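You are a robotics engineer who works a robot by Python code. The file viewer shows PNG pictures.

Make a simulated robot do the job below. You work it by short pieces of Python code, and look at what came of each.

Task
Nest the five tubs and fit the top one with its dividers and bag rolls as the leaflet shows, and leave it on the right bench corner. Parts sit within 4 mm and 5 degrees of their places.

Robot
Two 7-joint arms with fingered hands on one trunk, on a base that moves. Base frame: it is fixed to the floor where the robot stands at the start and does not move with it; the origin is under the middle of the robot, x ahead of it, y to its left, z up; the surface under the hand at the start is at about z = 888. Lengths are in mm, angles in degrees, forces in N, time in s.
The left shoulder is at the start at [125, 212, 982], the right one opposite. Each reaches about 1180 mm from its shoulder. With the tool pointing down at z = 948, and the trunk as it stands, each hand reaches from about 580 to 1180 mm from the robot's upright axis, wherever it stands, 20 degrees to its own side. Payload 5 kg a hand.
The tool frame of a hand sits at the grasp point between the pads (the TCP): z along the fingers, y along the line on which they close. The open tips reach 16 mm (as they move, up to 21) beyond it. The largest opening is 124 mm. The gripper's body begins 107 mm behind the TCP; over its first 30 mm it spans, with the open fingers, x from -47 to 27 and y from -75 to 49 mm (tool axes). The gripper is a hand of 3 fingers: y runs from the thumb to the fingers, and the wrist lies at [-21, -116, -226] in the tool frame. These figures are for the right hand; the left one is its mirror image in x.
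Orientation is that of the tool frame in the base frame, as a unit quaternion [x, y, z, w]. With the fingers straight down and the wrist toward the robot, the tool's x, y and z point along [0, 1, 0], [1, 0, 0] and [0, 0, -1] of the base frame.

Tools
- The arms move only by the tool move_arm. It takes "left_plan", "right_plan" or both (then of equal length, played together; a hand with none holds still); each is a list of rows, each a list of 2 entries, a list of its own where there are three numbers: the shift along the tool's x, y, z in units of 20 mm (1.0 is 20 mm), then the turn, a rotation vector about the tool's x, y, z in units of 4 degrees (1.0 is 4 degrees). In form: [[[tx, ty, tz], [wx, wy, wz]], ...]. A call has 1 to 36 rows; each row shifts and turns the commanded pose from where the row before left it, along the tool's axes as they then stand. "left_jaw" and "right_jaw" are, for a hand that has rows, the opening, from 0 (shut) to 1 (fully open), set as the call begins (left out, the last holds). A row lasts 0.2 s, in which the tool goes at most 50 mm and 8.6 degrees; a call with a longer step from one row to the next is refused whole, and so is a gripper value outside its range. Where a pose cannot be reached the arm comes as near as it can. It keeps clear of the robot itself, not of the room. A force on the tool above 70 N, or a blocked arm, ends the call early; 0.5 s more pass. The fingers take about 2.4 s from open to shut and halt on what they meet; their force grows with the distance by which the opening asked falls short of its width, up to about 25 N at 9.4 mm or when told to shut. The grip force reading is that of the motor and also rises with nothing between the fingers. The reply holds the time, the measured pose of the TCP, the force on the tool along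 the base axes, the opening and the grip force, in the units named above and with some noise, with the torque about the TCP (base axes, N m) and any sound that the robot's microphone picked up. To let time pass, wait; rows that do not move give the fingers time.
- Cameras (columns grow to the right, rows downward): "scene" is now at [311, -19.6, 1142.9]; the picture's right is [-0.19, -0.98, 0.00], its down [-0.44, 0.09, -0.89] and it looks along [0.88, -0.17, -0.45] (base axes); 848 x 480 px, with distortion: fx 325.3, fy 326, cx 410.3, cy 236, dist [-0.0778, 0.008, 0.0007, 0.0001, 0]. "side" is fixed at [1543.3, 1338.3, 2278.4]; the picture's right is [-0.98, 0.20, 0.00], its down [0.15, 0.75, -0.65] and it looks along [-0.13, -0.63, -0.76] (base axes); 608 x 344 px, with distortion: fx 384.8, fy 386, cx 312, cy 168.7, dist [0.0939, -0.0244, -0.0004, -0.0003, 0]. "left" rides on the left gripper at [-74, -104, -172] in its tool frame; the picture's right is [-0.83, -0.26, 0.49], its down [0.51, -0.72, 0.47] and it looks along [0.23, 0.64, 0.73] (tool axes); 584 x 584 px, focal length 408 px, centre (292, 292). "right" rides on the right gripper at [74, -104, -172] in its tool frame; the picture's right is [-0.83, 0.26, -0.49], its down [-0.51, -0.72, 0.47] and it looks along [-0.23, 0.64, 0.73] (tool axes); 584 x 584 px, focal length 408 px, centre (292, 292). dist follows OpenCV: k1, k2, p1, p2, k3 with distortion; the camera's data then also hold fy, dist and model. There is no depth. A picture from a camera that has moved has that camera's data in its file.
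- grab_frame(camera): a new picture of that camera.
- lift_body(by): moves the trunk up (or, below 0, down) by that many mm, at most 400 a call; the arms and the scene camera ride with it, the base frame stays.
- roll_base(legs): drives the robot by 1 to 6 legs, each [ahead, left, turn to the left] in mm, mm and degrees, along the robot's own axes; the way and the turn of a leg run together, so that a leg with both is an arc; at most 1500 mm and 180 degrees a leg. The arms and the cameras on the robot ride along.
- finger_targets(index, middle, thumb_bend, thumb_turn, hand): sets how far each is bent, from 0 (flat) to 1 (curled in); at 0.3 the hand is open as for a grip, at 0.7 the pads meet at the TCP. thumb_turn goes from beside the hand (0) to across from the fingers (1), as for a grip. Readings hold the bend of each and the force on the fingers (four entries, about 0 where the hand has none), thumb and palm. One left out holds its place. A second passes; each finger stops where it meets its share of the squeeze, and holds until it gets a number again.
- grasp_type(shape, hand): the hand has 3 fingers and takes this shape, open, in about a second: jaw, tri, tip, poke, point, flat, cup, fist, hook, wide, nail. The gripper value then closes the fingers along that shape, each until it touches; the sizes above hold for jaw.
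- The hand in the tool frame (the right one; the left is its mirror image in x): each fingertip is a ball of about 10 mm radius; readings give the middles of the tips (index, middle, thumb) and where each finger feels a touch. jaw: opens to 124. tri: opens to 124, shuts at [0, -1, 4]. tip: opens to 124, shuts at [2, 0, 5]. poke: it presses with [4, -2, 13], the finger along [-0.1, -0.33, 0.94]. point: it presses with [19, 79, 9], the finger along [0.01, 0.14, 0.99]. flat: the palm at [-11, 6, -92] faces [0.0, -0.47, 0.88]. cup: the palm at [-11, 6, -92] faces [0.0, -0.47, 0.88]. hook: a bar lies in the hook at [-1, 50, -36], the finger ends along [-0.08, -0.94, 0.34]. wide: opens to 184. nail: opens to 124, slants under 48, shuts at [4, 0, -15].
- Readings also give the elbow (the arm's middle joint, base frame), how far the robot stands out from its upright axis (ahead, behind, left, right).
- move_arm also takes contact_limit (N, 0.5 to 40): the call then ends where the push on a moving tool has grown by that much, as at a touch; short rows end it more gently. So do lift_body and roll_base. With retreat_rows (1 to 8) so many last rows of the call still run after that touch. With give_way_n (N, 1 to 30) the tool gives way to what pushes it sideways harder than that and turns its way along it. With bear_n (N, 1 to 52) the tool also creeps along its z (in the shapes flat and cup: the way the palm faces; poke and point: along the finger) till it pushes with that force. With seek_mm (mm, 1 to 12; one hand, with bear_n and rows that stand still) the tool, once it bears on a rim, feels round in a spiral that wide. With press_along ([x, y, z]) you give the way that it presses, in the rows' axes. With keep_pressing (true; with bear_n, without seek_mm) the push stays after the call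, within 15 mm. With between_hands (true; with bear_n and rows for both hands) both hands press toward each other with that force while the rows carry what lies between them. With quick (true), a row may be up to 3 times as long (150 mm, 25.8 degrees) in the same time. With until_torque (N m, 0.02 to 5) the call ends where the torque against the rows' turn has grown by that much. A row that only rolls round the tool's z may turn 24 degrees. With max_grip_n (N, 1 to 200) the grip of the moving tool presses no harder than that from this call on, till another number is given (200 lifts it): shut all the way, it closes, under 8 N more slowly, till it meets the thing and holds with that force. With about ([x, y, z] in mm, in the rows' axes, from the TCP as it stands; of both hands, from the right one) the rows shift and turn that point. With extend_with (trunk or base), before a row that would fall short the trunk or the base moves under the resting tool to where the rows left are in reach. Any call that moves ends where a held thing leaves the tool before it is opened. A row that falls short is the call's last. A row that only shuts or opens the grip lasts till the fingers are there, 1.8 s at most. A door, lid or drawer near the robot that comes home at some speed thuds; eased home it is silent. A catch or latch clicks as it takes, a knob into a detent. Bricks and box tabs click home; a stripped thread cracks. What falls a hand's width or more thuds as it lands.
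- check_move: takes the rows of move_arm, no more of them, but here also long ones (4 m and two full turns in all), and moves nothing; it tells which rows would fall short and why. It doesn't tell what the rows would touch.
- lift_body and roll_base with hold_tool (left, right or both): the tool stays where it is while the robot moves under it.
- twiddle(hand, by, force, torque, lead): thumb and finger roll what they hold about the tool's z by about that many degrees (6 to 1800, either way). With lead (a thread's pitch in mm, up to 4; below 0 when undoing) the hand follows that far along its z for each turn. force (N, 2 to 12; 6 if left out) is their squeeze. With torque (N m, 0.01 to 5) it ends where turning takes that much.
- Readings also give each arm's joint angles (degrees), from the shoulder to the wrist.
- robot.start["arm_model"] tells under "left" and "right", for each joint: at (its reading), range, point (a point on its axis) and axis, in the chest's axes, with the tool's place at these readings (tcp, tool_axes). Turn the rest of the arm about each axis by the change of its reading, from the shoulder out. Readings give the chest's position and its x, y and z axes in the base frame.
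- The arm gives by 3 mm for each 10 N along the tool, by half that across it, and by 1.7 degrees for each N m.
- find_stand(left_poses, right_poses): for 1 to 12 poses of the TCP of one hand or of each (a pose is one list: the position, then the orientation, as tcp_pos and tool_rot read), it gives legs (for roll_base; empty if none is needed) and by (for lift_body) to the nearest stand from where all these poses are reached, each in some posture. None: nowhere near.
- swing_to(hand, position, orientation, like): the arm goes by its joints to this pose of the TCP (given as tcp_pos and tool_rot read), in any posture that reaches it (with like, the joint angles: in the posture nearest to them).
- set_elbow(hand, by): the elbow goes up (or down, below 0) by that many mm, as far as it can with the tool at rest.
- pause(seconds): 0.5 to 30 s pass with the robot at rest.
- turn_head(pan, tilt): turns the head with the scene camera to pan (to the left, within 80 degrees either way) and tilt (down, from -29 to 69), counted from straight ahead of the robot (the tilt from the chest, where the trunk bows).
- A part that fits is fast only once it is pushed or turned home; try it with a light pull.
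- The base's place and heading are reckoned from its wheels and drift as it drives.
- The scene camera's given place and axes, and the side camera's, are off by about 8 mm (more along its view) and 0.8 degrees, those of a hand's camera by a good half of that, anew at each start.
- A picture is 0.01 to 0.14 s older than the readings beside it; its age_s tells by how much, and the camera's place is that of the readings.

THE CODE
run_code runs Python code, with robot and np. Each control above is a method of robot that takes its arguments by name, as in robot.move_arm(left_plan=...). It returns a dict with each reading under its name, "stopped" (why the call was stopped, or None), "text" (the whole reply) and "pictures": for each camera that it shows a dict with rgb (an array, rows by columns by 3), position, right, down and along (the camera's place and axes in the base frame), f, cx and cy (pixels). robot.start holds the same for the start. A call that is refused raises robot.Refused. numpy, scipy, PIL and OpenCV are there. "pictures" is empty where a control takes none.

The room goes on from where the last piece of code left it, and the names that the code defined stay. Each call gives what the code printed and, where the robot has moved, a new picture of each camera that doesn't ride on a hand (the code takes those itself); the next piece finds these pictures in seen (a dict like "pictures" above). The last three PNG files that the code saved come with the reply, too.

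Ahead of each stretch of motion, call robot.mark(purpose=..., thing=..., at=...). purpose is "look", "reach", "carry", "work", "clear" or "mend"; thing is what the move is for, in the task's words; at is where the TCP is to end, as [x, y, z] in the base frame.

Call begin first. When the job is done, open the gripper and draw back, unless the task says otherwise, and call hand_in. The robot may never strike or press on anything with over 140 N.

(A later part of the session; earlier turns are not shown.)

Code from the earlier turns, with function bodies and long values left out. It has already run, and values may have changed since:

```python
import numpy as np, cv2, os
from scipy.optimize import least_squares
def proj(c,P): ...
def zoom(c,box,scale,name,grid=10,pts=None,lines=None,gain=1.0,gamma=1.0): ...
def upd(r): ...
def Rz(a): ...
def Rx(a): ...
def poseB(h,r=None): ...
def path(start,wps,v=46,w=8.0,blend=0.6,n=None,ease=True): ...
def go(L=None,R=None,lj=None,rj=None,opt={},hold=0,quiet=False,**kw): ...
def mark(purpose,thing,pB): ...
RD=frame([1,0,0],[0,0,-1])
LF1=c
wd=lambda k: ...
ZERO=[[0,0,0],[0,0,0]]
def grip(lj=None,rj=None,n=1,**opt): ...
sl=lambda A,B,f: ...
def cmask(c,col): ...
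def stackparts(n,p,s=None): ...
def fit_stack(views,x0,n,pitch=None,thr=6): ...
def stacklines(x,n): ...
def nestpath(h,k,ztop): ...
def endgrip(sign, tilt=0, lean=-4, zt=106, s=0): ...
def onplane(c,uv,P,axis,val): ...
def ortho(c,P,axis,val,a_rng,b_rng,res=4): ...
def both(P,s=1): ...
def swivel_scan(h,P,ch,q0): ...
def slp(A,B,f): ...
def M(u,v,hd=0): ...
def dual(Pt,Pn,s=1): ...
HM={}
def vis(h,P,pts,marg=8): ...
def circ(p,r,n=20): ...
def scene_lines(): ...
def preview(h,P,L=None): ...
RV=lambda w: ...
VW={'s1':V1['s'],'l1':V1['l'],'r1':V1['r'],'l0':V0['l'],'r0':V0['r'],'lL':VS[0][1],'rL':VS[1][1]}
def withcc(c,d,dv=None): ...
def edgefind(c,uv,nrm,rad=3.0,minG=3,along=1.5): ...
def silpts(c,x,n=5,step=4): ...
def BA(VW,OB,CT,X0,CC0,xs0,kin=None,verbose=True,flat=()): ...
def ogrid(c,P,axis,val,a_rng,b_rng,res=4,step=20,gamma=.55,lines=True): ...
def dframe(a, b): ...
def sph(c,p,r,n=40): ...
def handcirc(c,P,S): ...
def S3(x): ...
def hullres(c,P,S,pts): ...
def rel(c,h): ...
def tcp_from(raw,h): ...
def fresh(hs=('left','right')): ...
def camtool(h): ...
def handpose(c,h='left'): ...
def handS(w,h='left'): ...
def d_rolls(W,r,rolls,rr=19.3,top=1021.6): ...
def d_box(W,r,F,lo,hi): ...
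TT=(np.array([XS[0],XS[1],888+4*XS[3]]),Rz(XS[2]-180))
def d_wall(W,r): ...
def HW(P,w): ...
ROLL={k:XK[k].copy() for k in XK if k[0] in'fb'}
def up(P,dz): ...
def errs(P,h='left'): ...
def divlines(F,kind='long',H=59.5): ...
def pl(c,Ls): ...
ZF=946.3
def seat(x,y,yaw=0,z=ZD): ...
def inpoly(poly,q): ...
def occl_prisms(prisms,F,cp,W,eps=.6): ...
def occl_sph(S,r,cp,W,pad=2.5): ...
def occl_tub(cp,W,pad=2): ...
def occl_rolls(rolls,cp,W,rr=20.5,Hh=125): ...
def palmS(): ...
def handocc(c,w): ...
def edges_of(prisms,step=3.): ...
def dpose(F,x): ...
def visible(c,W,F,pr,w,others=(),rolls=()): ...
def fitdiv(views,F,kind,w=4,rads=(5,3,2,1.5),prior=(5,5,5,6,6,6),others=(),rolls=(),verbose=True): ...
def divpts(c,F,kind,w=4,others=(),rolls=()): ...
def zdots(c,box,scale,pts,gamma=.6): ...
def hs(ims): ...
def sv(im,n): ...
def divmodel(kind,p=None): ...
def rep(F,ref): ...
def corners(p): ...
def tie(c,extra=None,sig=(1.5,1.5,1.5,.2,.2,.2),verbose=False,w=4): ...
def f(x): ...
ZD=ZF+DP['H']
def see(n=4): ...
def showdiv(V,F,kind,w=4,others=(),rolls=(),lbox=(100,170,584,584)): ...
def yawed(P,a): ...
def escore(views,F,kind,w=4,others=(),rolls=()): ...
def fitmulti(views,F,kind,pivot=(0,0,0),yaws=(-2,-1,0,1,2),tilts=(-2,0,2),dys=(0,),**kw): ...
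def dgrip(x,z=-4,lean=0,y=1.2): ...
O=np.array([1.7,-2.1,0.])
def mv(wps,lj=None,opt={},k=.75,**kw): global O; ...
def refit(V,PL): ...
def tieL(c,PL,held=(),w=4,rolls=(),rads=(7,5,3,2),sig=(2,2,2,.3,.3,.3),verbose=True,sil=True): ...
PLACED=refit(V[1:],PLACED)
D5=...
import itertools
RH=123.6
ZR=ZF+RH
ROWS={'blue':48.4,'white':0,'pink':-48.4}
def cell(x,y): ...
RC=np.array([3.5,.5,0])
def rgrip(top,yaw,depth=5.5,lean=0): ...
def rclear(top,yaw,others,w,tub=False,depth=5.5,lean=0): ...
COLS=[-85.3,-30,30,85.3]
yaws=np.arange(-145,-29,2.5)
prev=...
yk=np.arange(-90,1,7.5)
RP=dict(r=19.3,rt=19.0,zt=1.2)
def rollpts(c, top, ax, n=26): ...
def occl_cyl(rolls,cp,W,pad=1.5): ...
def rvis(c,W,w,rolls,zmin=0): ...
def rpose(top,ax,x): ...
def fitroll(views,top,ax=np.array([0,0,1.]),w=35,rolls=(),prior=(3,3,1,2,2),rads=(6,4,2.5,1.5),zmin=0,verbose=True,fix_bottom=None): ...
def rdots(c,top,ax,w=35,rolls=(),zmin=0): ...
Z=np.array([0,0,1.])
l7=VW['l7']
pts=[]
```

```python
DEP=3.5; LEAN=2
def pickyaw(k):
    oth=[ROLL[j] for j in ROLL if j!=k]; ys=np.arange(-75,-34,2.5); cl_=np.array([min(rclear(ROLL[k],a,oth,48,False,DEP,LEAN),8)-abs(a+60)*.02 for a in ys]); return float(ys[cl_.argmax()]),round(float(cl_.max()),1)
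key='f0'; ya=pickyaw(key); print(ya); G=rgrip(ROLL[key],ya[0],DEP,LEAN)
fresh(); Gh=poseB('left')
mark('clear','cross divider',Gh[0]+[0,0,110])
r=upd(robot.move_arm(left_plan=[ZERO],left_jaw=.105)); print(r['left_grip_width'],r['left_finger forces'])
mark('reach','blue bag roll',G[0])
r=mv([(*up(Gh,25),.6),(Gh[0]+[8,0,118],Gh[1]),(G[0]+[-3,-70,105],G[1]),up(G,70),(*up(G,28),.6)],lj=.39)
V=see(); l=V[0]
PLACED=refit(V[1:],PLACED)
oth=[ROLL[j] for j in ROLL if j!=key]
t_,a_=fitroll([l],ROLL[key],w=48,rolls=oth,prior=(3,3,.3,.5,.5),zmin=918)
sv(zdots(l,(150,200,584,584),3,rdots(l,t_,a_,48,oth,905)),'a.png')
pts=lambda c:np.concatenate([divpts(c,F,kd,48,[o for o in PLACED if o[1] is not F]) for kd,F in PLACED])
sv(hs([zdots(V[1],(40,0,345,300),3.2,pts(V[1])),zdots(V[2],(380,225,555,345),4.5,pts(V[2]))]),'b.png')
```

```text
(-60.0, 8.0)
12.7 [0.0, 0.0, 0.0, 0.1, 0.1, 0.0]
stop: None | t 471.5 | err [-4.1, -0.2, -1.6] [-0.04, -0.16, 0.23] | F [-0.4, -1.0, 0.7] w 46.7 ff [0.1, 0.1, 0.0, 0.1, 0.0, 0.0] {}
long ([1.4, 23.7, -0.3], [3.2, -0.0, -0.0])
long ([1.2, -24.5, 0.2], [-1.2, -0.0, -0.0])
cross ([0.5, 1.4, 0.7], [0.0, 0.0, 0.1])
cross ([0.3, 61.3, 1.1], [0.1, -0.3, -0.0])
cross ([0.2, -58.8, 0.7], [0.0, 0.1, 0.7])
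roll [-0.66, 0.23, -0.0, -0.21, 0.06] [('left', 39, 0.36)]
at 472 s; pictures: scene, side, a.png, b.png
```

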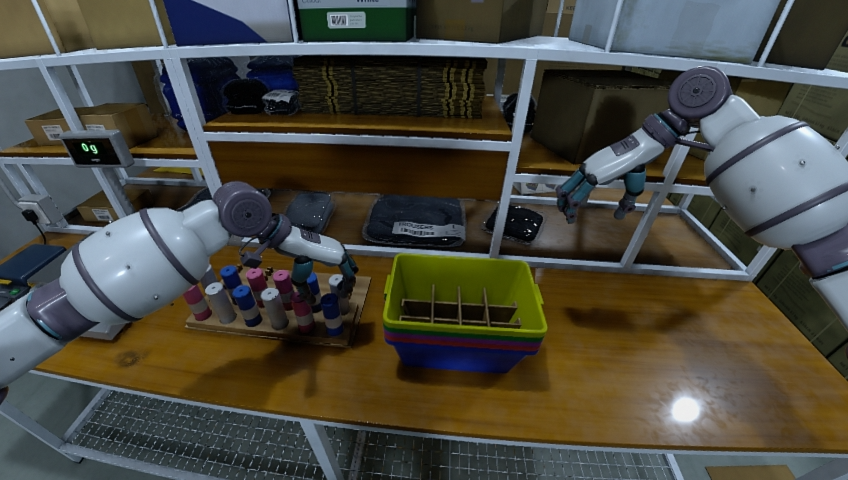

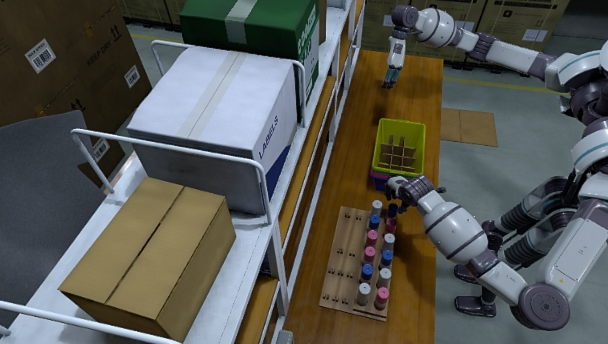

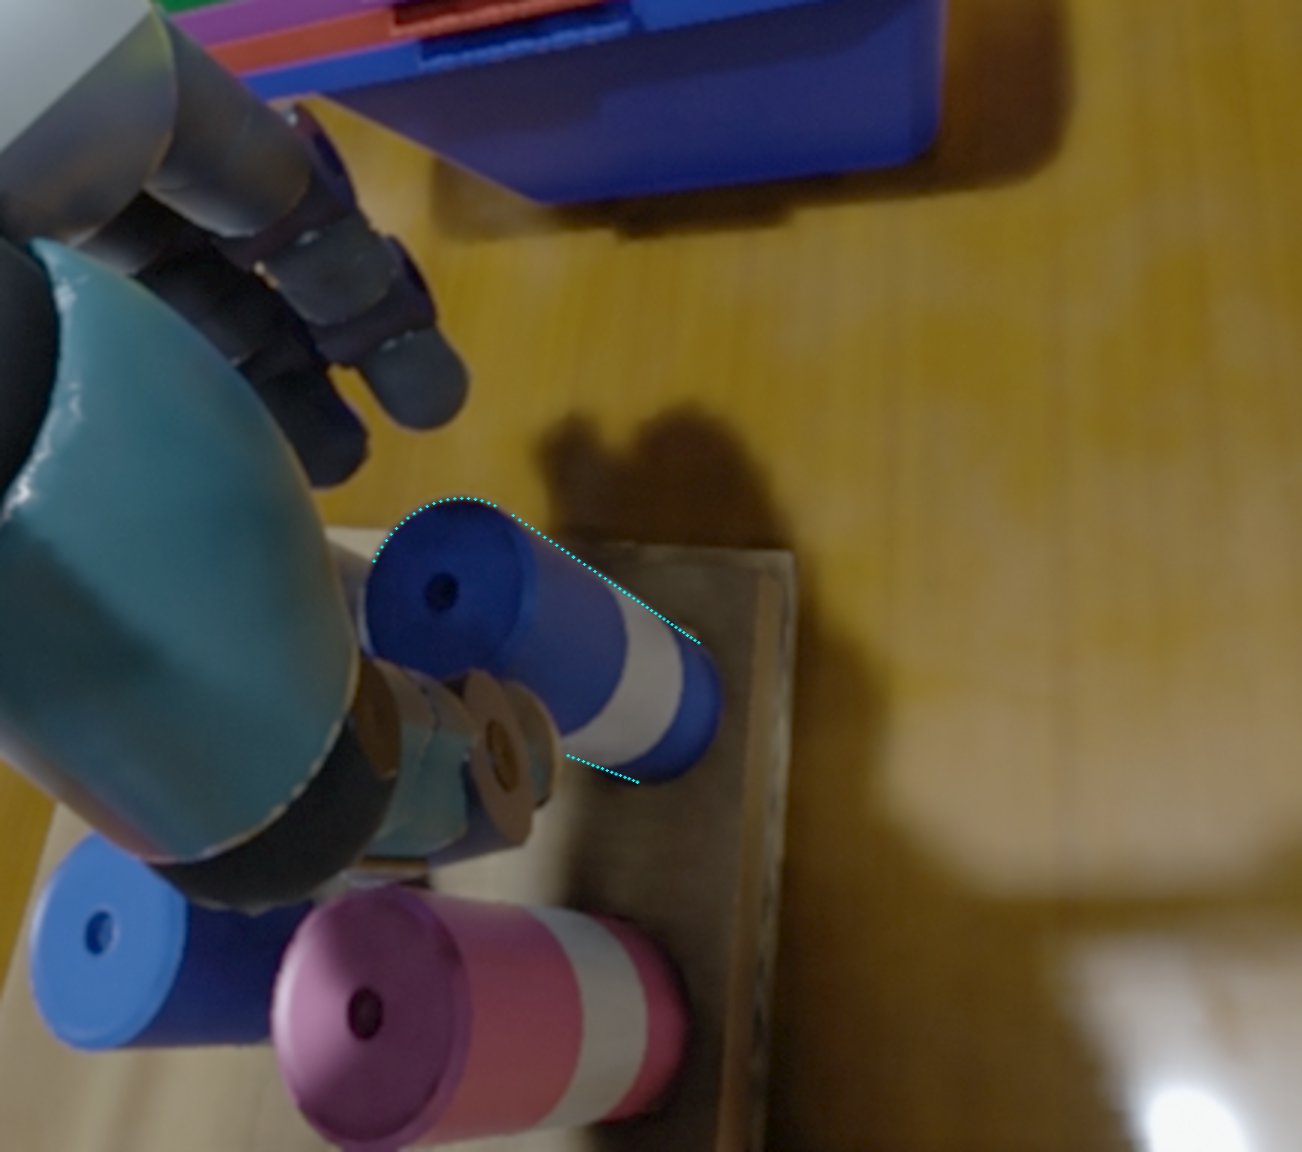

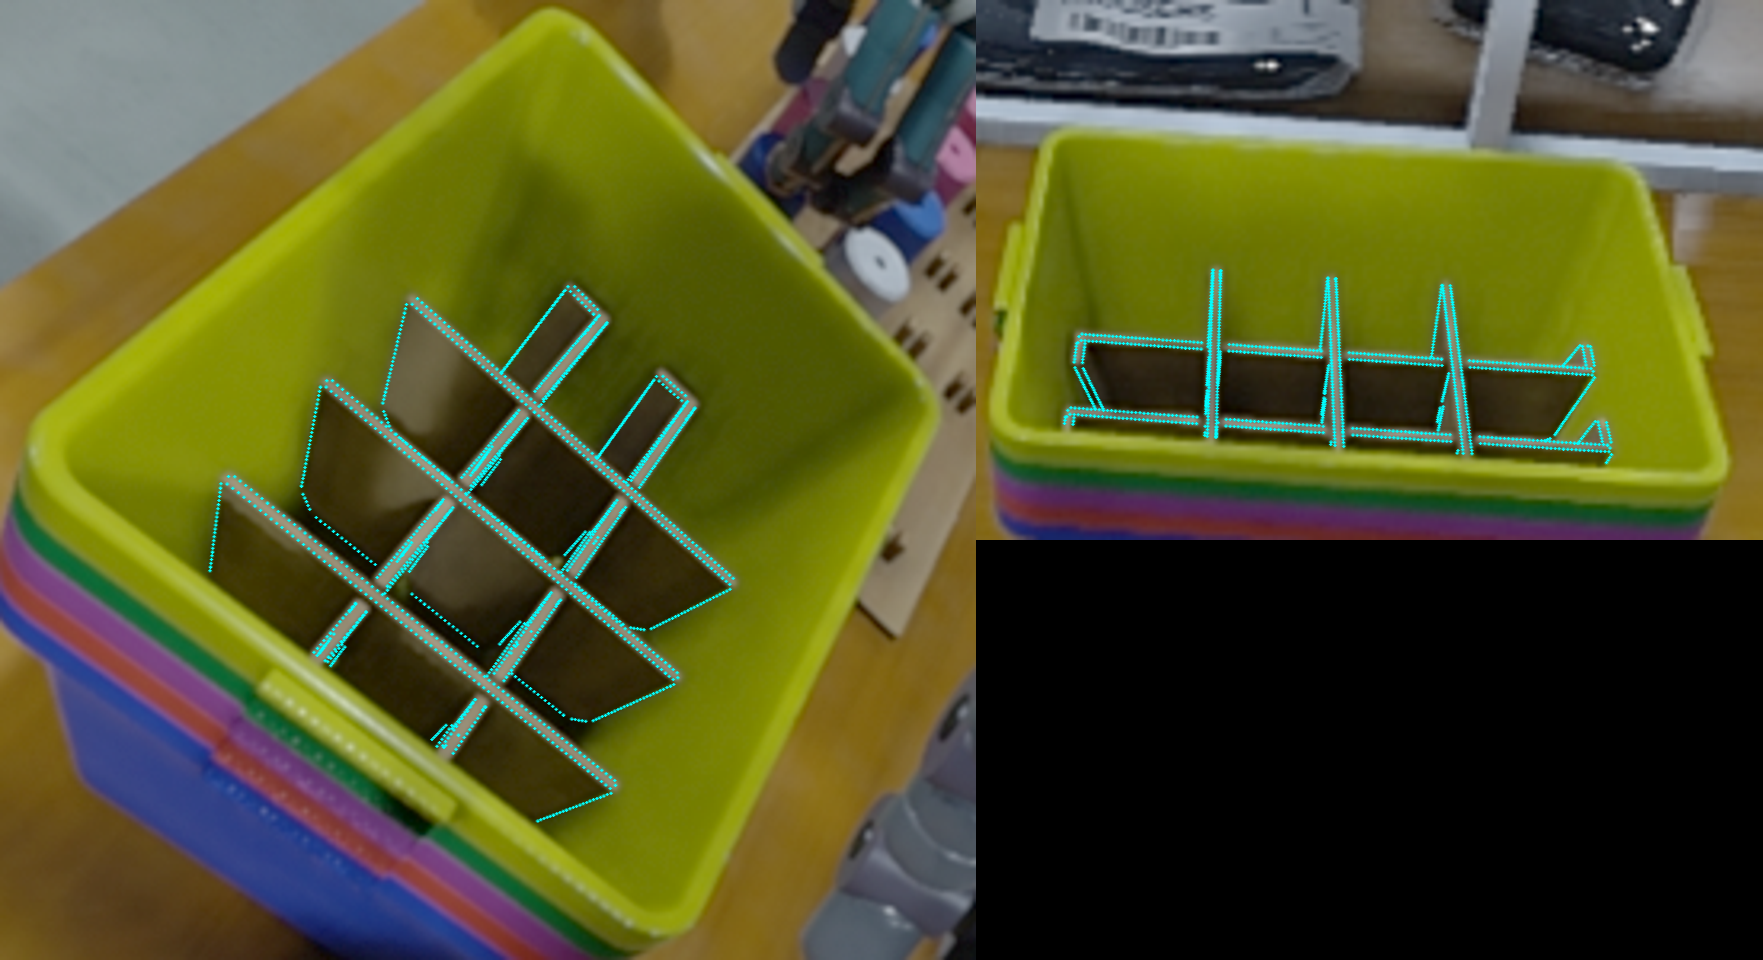

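```python
PLACED=[('long',seat(1.1,23.7,-.1,z=ZD)),('long',seat(1.1,-24.3,-.1,z=ZD))]+[('cross',seat(x+1.1,-.3,-90,z=ZD)) for x in(-60,0,60)]
G=rgrip(t_,ya[0],DEP,LEAN); print(O)
r=mv([G],v=10,blend=0,k=.85,opt=dict(contact_limit=2.5))
if not r['stopped']:
    r=grip(lj=0,n=1,max_grip_n=10); print(errs(G))
V=see(); l=V[0]
t2,a2=fitroll([l],t_,w=34,rolls=oth,prior=(3,3,.3,2,2),zmin=918); P=handpose(l); print('in tool',((t2-P[0])@P[1]).round(1),np.degrees(a2@P[1]).round(1))
sv(zdots(l,(150,200,584,584),3,rdots(l,t2,a2,34,oth,905)),'a.png')
```

```text
[-4.  -0.1 -1.6]
stop: None | t 473.0 | err [-0.6, 0.5, -0.6] [-0.01, -0.05, 0.21] | F [0.0, -0.2, -0.7] w 46.7 ff [0.0, 0.1, 0.1, 0.0, 0.0, 0.0] {}
stopped: None | clock 474.3 | base [470.3, 695.5, -23.8] | out [755.0, 260.0, 701.0, 650.0] | trunk [-555.0, 8.0]
left tcpB [ 730.3 1085.2 1018.4] F [-0.3, 0.0, 0.5] M [-0.03, -0.02, 0.03] w 30.2 gf 6.9 ff [3.0, 3.5, 0.1, 0.1, 6.3, 0.0] q [52.9, 58.6, -47.5, 110.6, 80.6, -65.1, -19.4]
left_mean force: [0.11, -0.21, 0.05]
left_touch: [[-3.7, 17.2, 4.9], [12.2, 19.7, 6.2], [1.1, -18.0, 3.1]]
right_mean force: [-0.03, 0.08, 0.11]
left joints allow a turn about the tool's z of: [170.0, -160.0]
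left tips [[-9.3, 23.9, 5.6], [16.5, 25.4, 5.0], [-0.9, -26.0, 3.3]] bend [0.61, 0.59, 0.6, 1.0]
([-0.4, 0.3, -0.3], [-0.03, -0.16, 0.2])
roll [1.16, 1.13, 0.0, -0.32, 0.25] [('left', 30, 0.49)]
in tool [ 5.3  0.5 -3.8] [  0.5  -2.  -57.3]
at 474 s; pictures: scene, side, a.png
```

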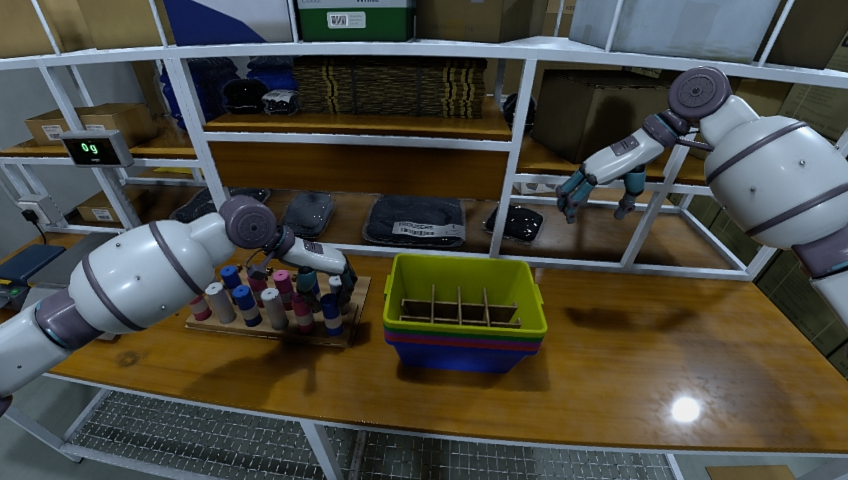

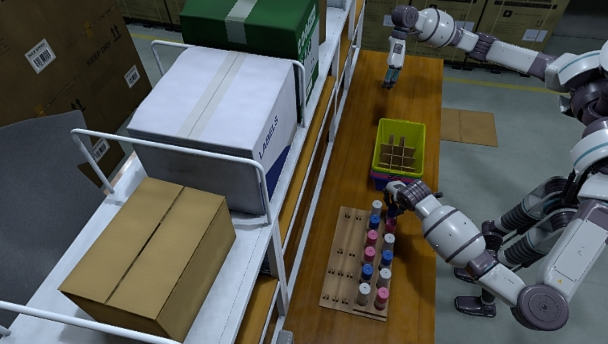

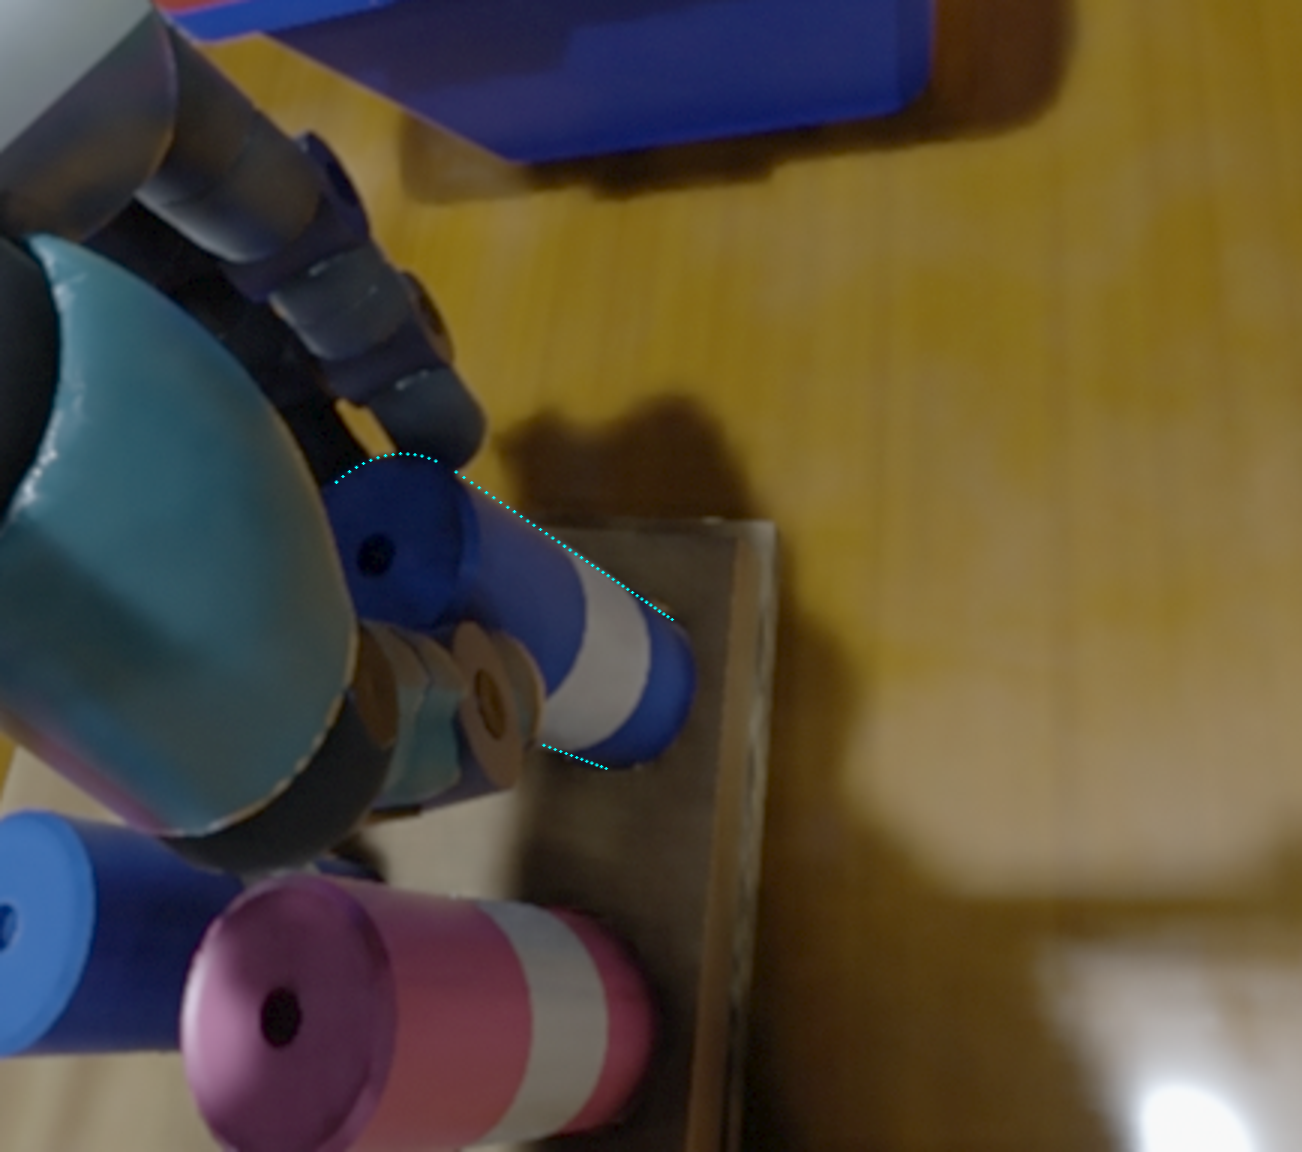

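```python
INTUB=[]
def d_stack(W,r):
    q=(W-TT[0])@TT[1]; ins=(np.abs(q[:,0])<147)&(np.abs(q[:,1])<97); out=999
    if ins.any(): out=d_wall(W[ins],r[ins])
    if (~ins).any(): out=min(out,d_box(W[~ins],r[~ins],TT,(-162,-103,-56),(162,103,134)))
    return out
def rollS(P,HR):
    top=P[0]+P[1]@HR[0]; ax=P[1]@HR[1]; a=np.linspace(0,2*np.pi,12,endpoint=False); e1=np.cross(ax,[0,1,0.]); e1/=np.linalg.norm(e1); e2=np.cross(ax,e1)
    W=np.concatenate([top-ax*z+16.8*(np.outer(np.cos(a),e1)+np.outer(np.sin(a),e2)) for z in(RH-2.5,RH-30,60,20)]); return W,np.full(len(W),2.5)
def pathclear(wps,HR,w,rolls,**kw):
    st=poseB('left'); PP=[st]+path(st,wps,**kw); out=[]
    for A_,B_ in zip(PP[:-1],PP[1:]):
        for f_ in(.33,.66,1):
            P=slp(A_,B_,f_); W,rr=HW(P,w)
            if HR is not None: W2,r2=rollS(P,HR); W=np.r_[W,W2]; rr=np.r_[rr,r2]
            out.append((round(float(d_stack(W,rr)),1),round(float(d_rolls(W,rr,rolls)),1),P[0].round().tolist()))
    return len(PP)-1,min(out,key=lambda o:o[0])[::2],min(out,key=lambda o:o[1])[1:]
def toolforroll(top,yaw,HR):
    R=Rz(1.8+yaw)@RD@Rx(LEAN); a=R@HR[1]; w_=np.cross(a,Z); R=RV(np.degrees(w_))@R
    return (top-R@HR[0],R)
def carrywps(Gh,T):
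    ZT=1222; d=T[0]-Gh[0]; d[2]=0; n=np.linalg.norm(d); d/=n; xy=lambda p,z:np.array([p[0],p[1],z])
    return [(*up(Gh,24),.35),(xy(Gh[0],1150),Gh[1]),(xy(Gh[0]+d*min(60,n*.2),ZT),sl(Gh[1],T[1],.2)),(xy(T[0]-d*12,ZT+4),T[1]),(xy(T[0],1185),T[1],.8),(*up(T,69),.6)]
fresh(); Gh=poseB('left'); HR=(np.array([4.7,.5,-3.8]),Gh[1].T@Z)
del ROLL[key]
goal=cell(-85.2+.5,48.3); yaw=-70; T=toolforroll(goal,yaw,HR); W_=carrywps(Gh,T)
print(pathclear(W_,HR,31,list(ROLL.values())+INTUB))
mark('carry','blue bag roll',T[0])
r=mv(W_,k=.5)
def showroll(V,t,a,w,oth,name='a.png'):
    sv(hs([zdots(V[0],(200,270,480,550),2.6,rdots(V[0],t,a,w,oth)),zdots(V[1],(60,0,400,280),2.6,rdots(V[1],t,a,w,oth)),zdots(V[2],(385,215,555,345),3.6,rdots(V[2],t,a,w,oth))]),name)
V=see(); P=handpose(V[0]); oth=list(ROLL.values())+INTUB
t2,a2=fitroll(V,P[0]+P[1]@HR[0],P[1]@HR[1],w=31,rolls=oth,prior=(2,2,2,3,3))
def rrep(t,a,goal): return 'top',((t-goal)@TT[1]).round(1).tolist(),'bottom',((t-a*RH-goal+Z*RH)@TT[1]).round(1).tolist()
print(*rrep(t2,a2,goal),'in tool',((t2-P[0])@P[1]).round(1),np.degrees(a2@P[1]).round(1))
showroll(V,t2,a2,31,oth)
```

```text
(14, (16.1, [790.0, 884.0, 1135.0]), (13.0, [730.0, 1086.0, 1021.0]))
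stop: None | t 477.4 | err [-1.1, 0.8, -1.4] [0.12, 0.23, -0.16] | F [0.6, -0.8, -1.1] w 31.4 ff [5.2, 5.0, 0.1, 0.0, 8.5, 0.0] {}
roll [0.31, 0.59, 1.81, 0.5, 0.31] [('left', 52, 0.5), ('right', 33, 0.38), ('scene', 64, 0.3)]
top [-1.3, -0.7, 69.4] bottom [-2.7, -1.9, 69.4] in tool [ 5.2  0.  -5.6] [  0.2  -1.3 -57.3]
at 477 s; pictures: scene, side
```

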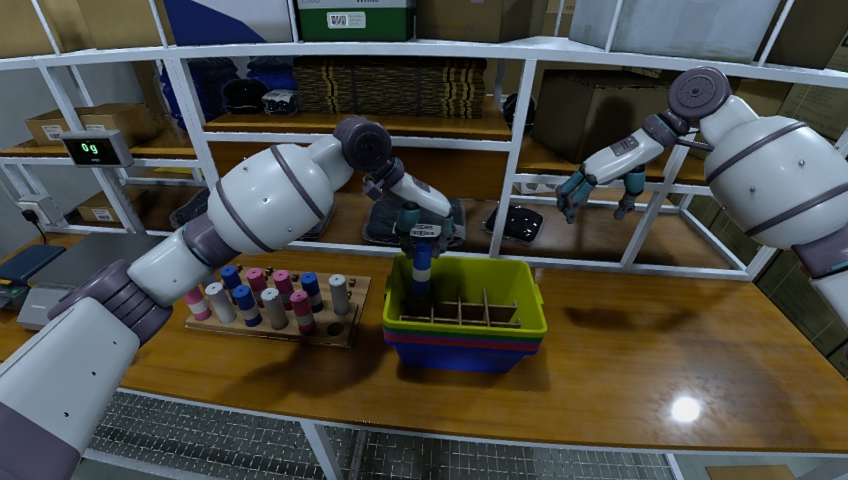

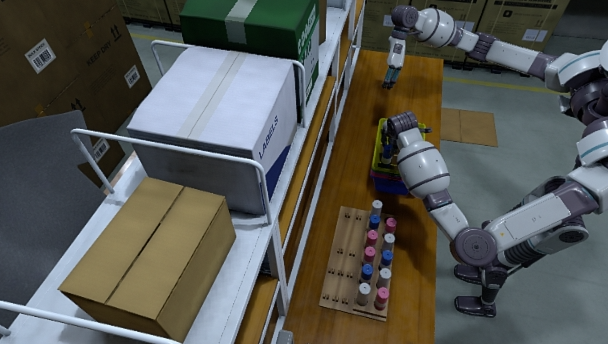

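```python
def showroll(V,t,a,w,oth,name='a.png'):
    sv(hs([zdots(V[0],(220,280,460,520),2.6,rdots(V[0],t,a,w,oth)),zdots(V[1],(80,0,390,270),2.2,rdots(V[1],t,a,w,oth)),zdots(V[2],(385,215,555,345),2.8,rdots(V[2],t,a,w,oth))]),name)
showroll(V,t2,a2,31,oth)
```

```text
at 477 s; pictures: a.png
```

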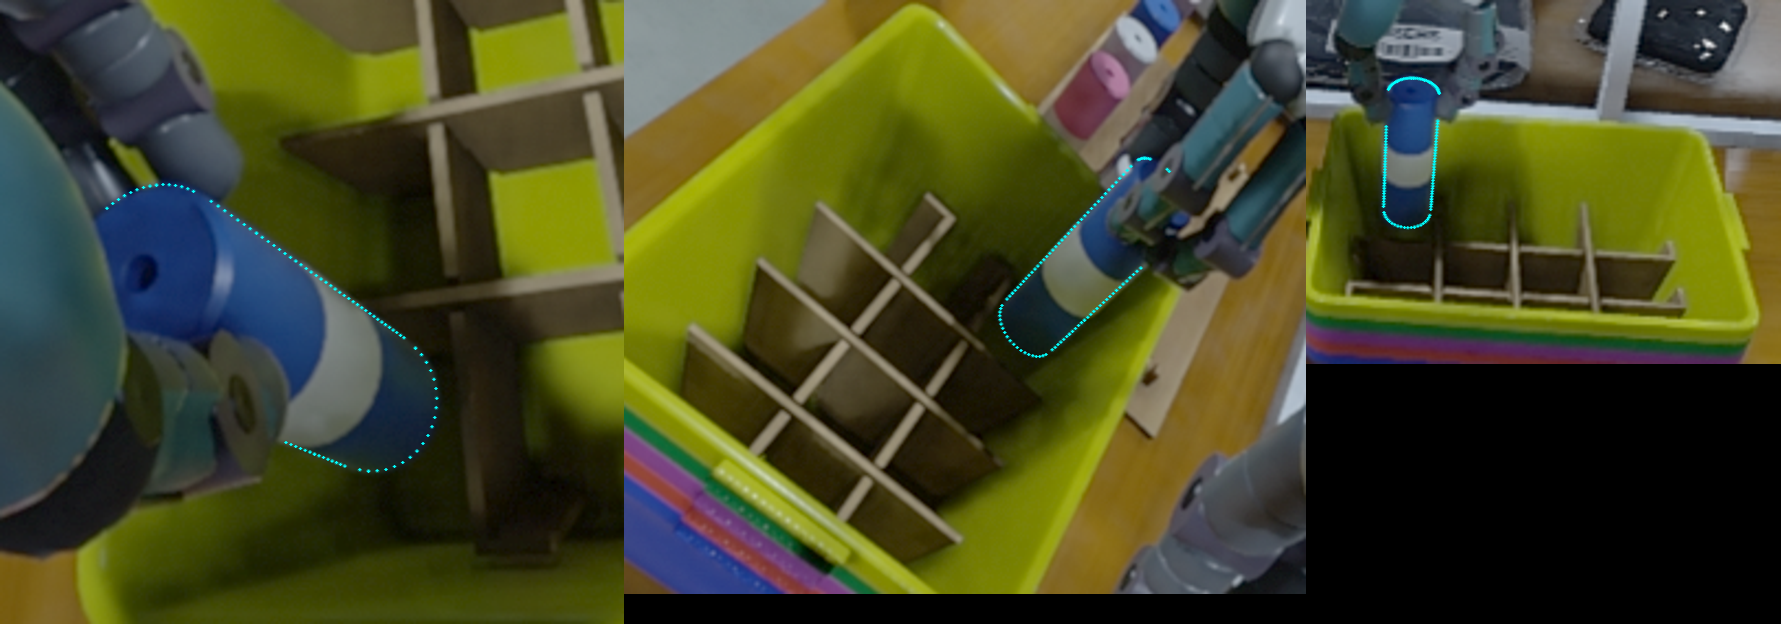

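```python
zoom(LF1,(60,40,330,290),5,'a.png',grid=20,gamma=.7)
ims=[]
for n,box in(('R6',(170,60,360,250)),('L5',(340,30,560,200))):
    ims.append(zdots(globals()[n],box,4,np.zeros((0,2)),.7))
sv(hs(ims),'b.png')
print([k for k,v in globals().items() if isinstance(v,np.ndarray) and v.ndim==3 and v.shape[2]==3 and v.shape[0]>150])
```

```text
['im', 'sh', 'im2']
at 477 s; pictures: a.png, b.png
```

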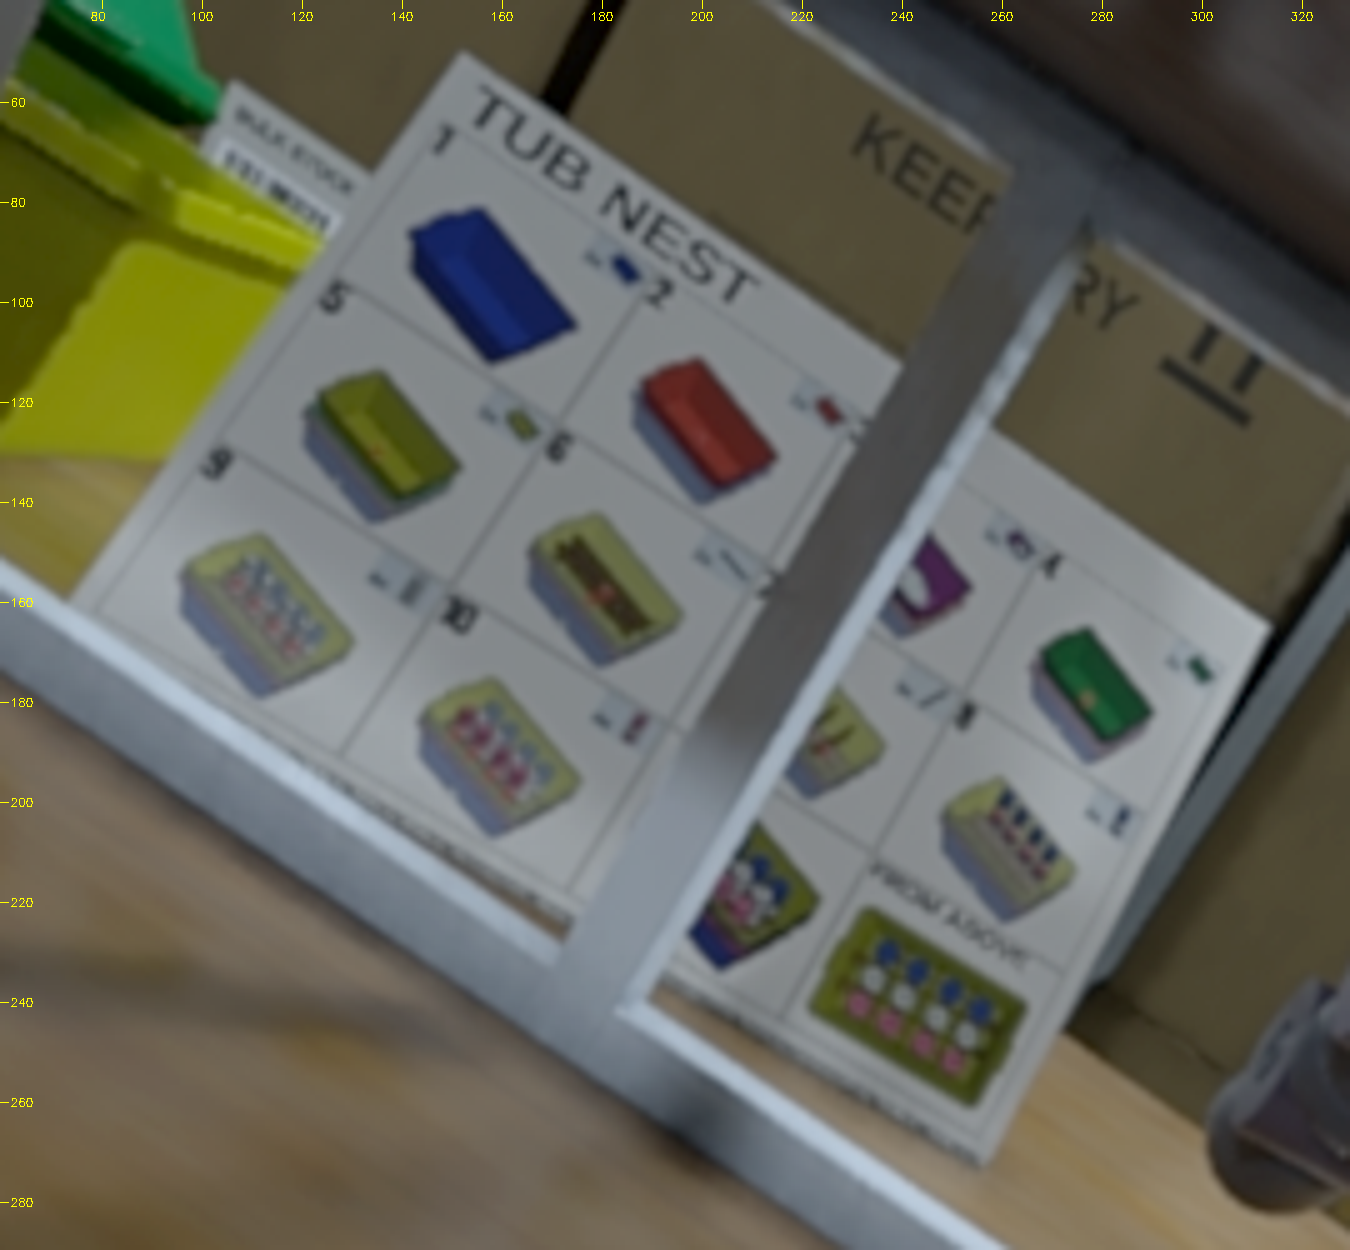

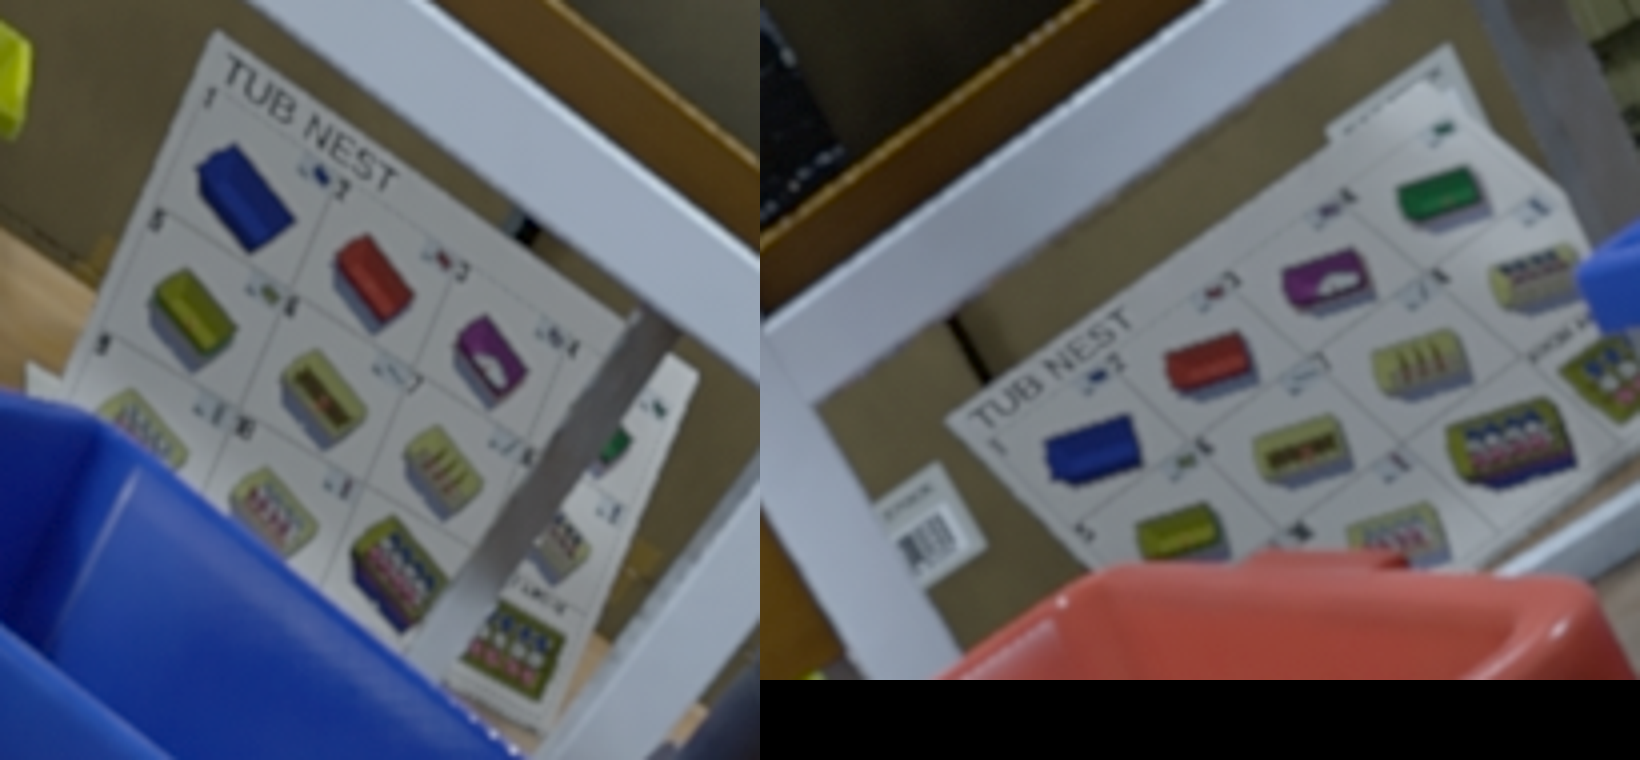

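```python
import inspect
np.set_printoptions(precision=1,suppress=True)
HR=((t2-P[0])@P[1],a2@P[1]); T=toolforroll(goal,yaw,HR); print(T[0],HR)
mark('carry','blue bag roll',T[0])
r=mv([up(T,8)],k=.7,v=16,blend=0,opt=dict(contact_limit=3))
if not r['stopped']: r=mv([up(T,-3)],k=.85,v=3,blend=0,opt=dict(contact_limit=2.5))
print(r['text'][:600])
V=see(); P=poseB('left'); oth=list(INTUB)
t3,a3=fitroll(V,P[0]+P[1]@HR[0],P[1]@HR[1],w=31,rolls=oth,prior=(2,2,2,3,3),zmin=ZD); print(rrep(t3,a3,goal),(P[0]-T[0]))
showroll(V,t3,a3,31,oth)
```

```text
[ 789.8  883.7 1064.3] (array([ 5.2,  0. , -5.6]), array([ 0., -0., -1.]))
stop: None | t 480.4 | err [-1.7, 3.3, -1.2] [-0.2, 0.06, -0.09] | F [0.4, 0.3, -1.7] w 31.1 ff [4.5, 4.8, 0.1, 0.1, 8.6, 0.1] {}
stop: stopped in row 4 (left hand): the force on the tool changed by as much | t 481.7 | err [-1.6, 0.5, 4.1] [-0.14, -0.01, -0.08] | F [-0.4, -1.3, 0.4] w 30.7 ff [4.7, 4.5, 0.0, 0.0, 8.6, 0.0] {}
clock: 481.7
left_tcp_pos: [1091.7, 461.5, 1066.3]
left_tool_rot: [0.999, -0.032, 0.001, -0.01]
left_wrist_force: [-0.4, -1.3, 0.4]
left_moment: [0.02, -0.03, 0.03]
left_grip_width: 30.7
left_grip_force: 9.7
left_shape: jaw
left_bend: [0.62, 0.6, 0.6, 1.0]
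left_finger forces: [4.7, 4.5, 0.0, 0.0, 8.6, 0.0]
left_fingertips: [[-8.6, 22.6, 4.7], [16.3, 25.8, 5.0], [-0.3, -26.0, 2.5]]
left_touch: [[-3.7, 15.5, 5.4], [13.1, 18.8, 4.8], [1.8, -18.0, 2.1]]
left_joint angles: [66.1, 35.9, -55.1, 102.0, 75.8, -73.3, -15.6]
left_elbow: [996.3, 980.9, 1173.3]
right_tcp_pos: [1002.8, 130.4, 1214.2]
right_
roll [-0.08, 0.19, -0.05, -0.87, -0.38] [('left', 21, 0.48), ('right', 24, 0.14), ('scene', 41, 0.13)]
('top', [-0.7, -1.6, 1.0], 'bottom', [1.5, -0.8, 1.0]) [-1.6  0.5  1.1]
at 482 s; pictures: scene, side, a.png
```

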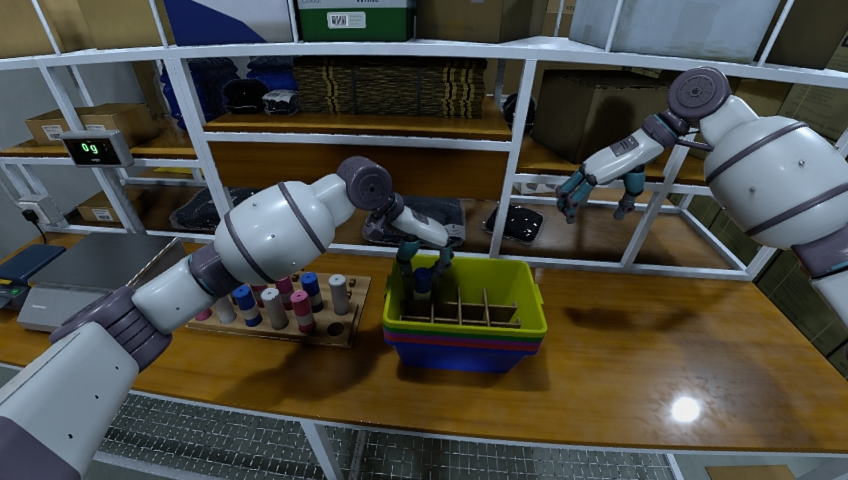

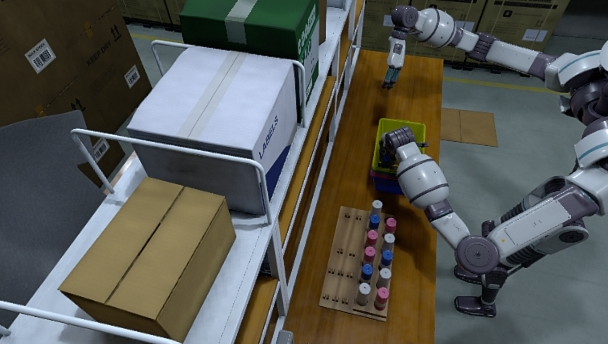

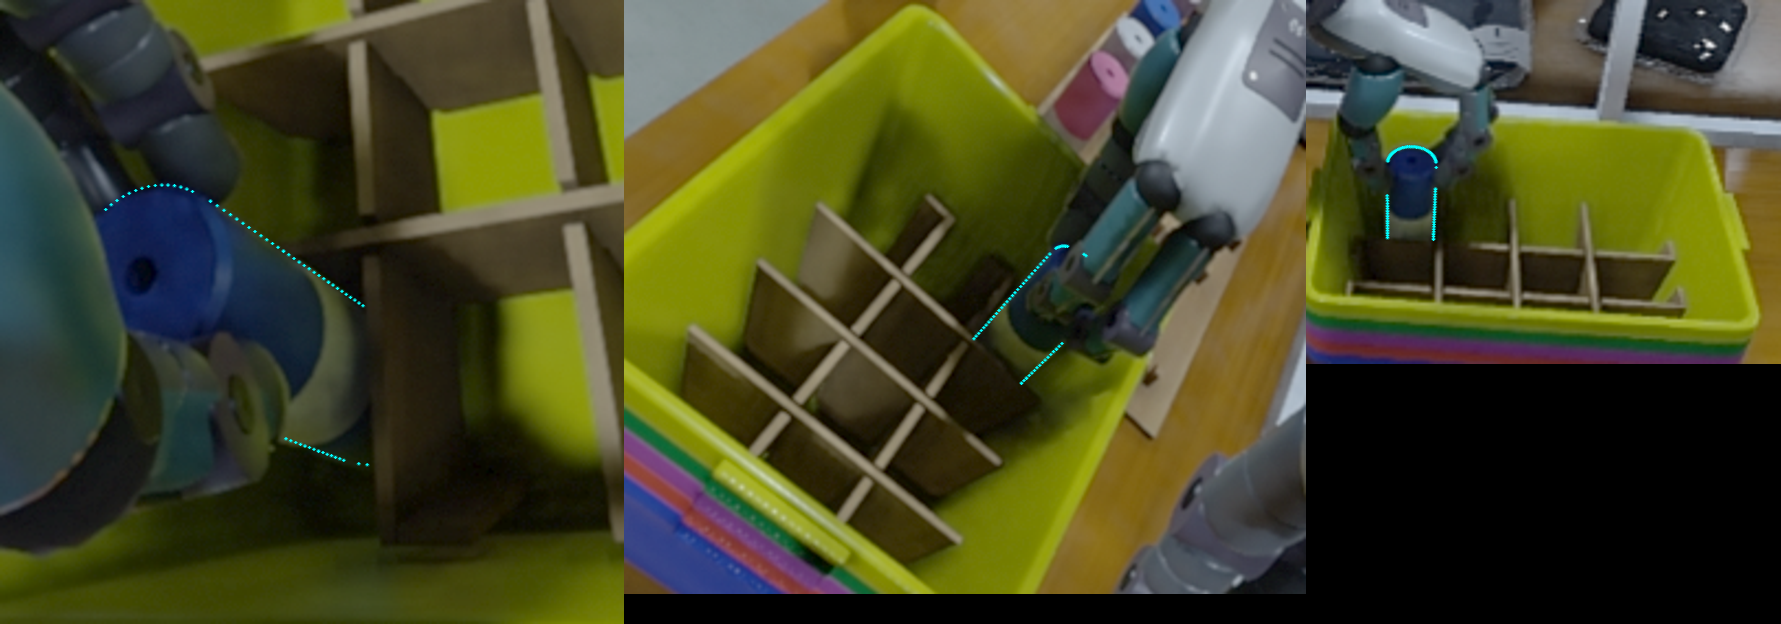

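```python
def release(name,t):
    fresh(('left',)); P=poseB('left'); mark('clear',name,up(P,25)[0])
    r=grip(lj=.325,n=1); return P
def reachwps(P,key):
    ya=pickyaw(key); G=rgrip(ROLL[key],ya[0],DEP,LEAN); d=G[0]-P[0]; d[2]=0; n=np.linalg.norm(d); d/=n; xy=lambda p,z:np.array([p[0],p[1],z])
    wps=[(xy(P[0]+d*8,1122),P[1]),(xy(P[0]+d*min(n*.5,150),1135),sl(P[1],G[1],.5)),(xy(G[0]-d*10,1100),G[1]),(*up(G,28),.6)]
    return ya,G,wps
P=release('blue bag roll',t3)
r=mv([up(P,25)],k=1,v=10,blend=0) if False else go(L=[up(P,25)],quiet=True,v=10,blend=0)
fresh(('left',)); P=poseB('left'); INTUB.append(t3.copy())
key='b1'; ya,G,wps=reachwps(P,key); print(ya,pathclear(wps,None,48,list(ROLL.values())+INTUB))
V=see(); t4,a4=fitroll(V,t3,Z,w=40,rolls=[],prior=(2,2,1,1,1),zmin=ZD); print(rrep(t4,a4,goal)); showroll(V,t4,a4,40,[])
```

```text
stopped: None | clock 483.2 | base [470.2, 695.5, -23.8] | out [755.0, 260.0, 563.0, 650.0] | trunk [-555.0, 8.0]
left tcpB [ 788.1  885.1 1066.3] F [-0.6, 0.4, 0.2] M [-0.04, 0.01, 0.01] w 39.9 gf 0.0 ff [0.0, 0.0, 0.0, 0.0, 0.0, 0.1] q [66.1, 36.0, -55.1, 102.1, 75.8, -73.2, -15.7]
left_mean force: [-0.05, -0.15, 0.33]
right_mean force: [0.05, -0.04, -0.1]
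left joints allow a turn about the tool's z of: [160.0, -170.0]
left tips [[-9.0, 29.2, 4.9], [15.9, 30.1, 5.2], [-0.3, -31.8, 4.4]] bend [0.58, 0.57, 0.57, 1.0]
(-45.0, 7.7) (10, (18.3, [789.0, 888.0, 1095.0]), (12.3, [789.0, 888.0, 1095.0]))
roll [0.1, 0.01, -0.12, -0.06, -0.24] [('left', 20, 1.25), ('right', 28, 0.23), ('scene', 42, 0.25)]
('top', [-0.8, -1.5, 0.9], 'bottom', [-0.6, -1.0, 0.9])
at 484 s; pictures: scene, side, a.png
```

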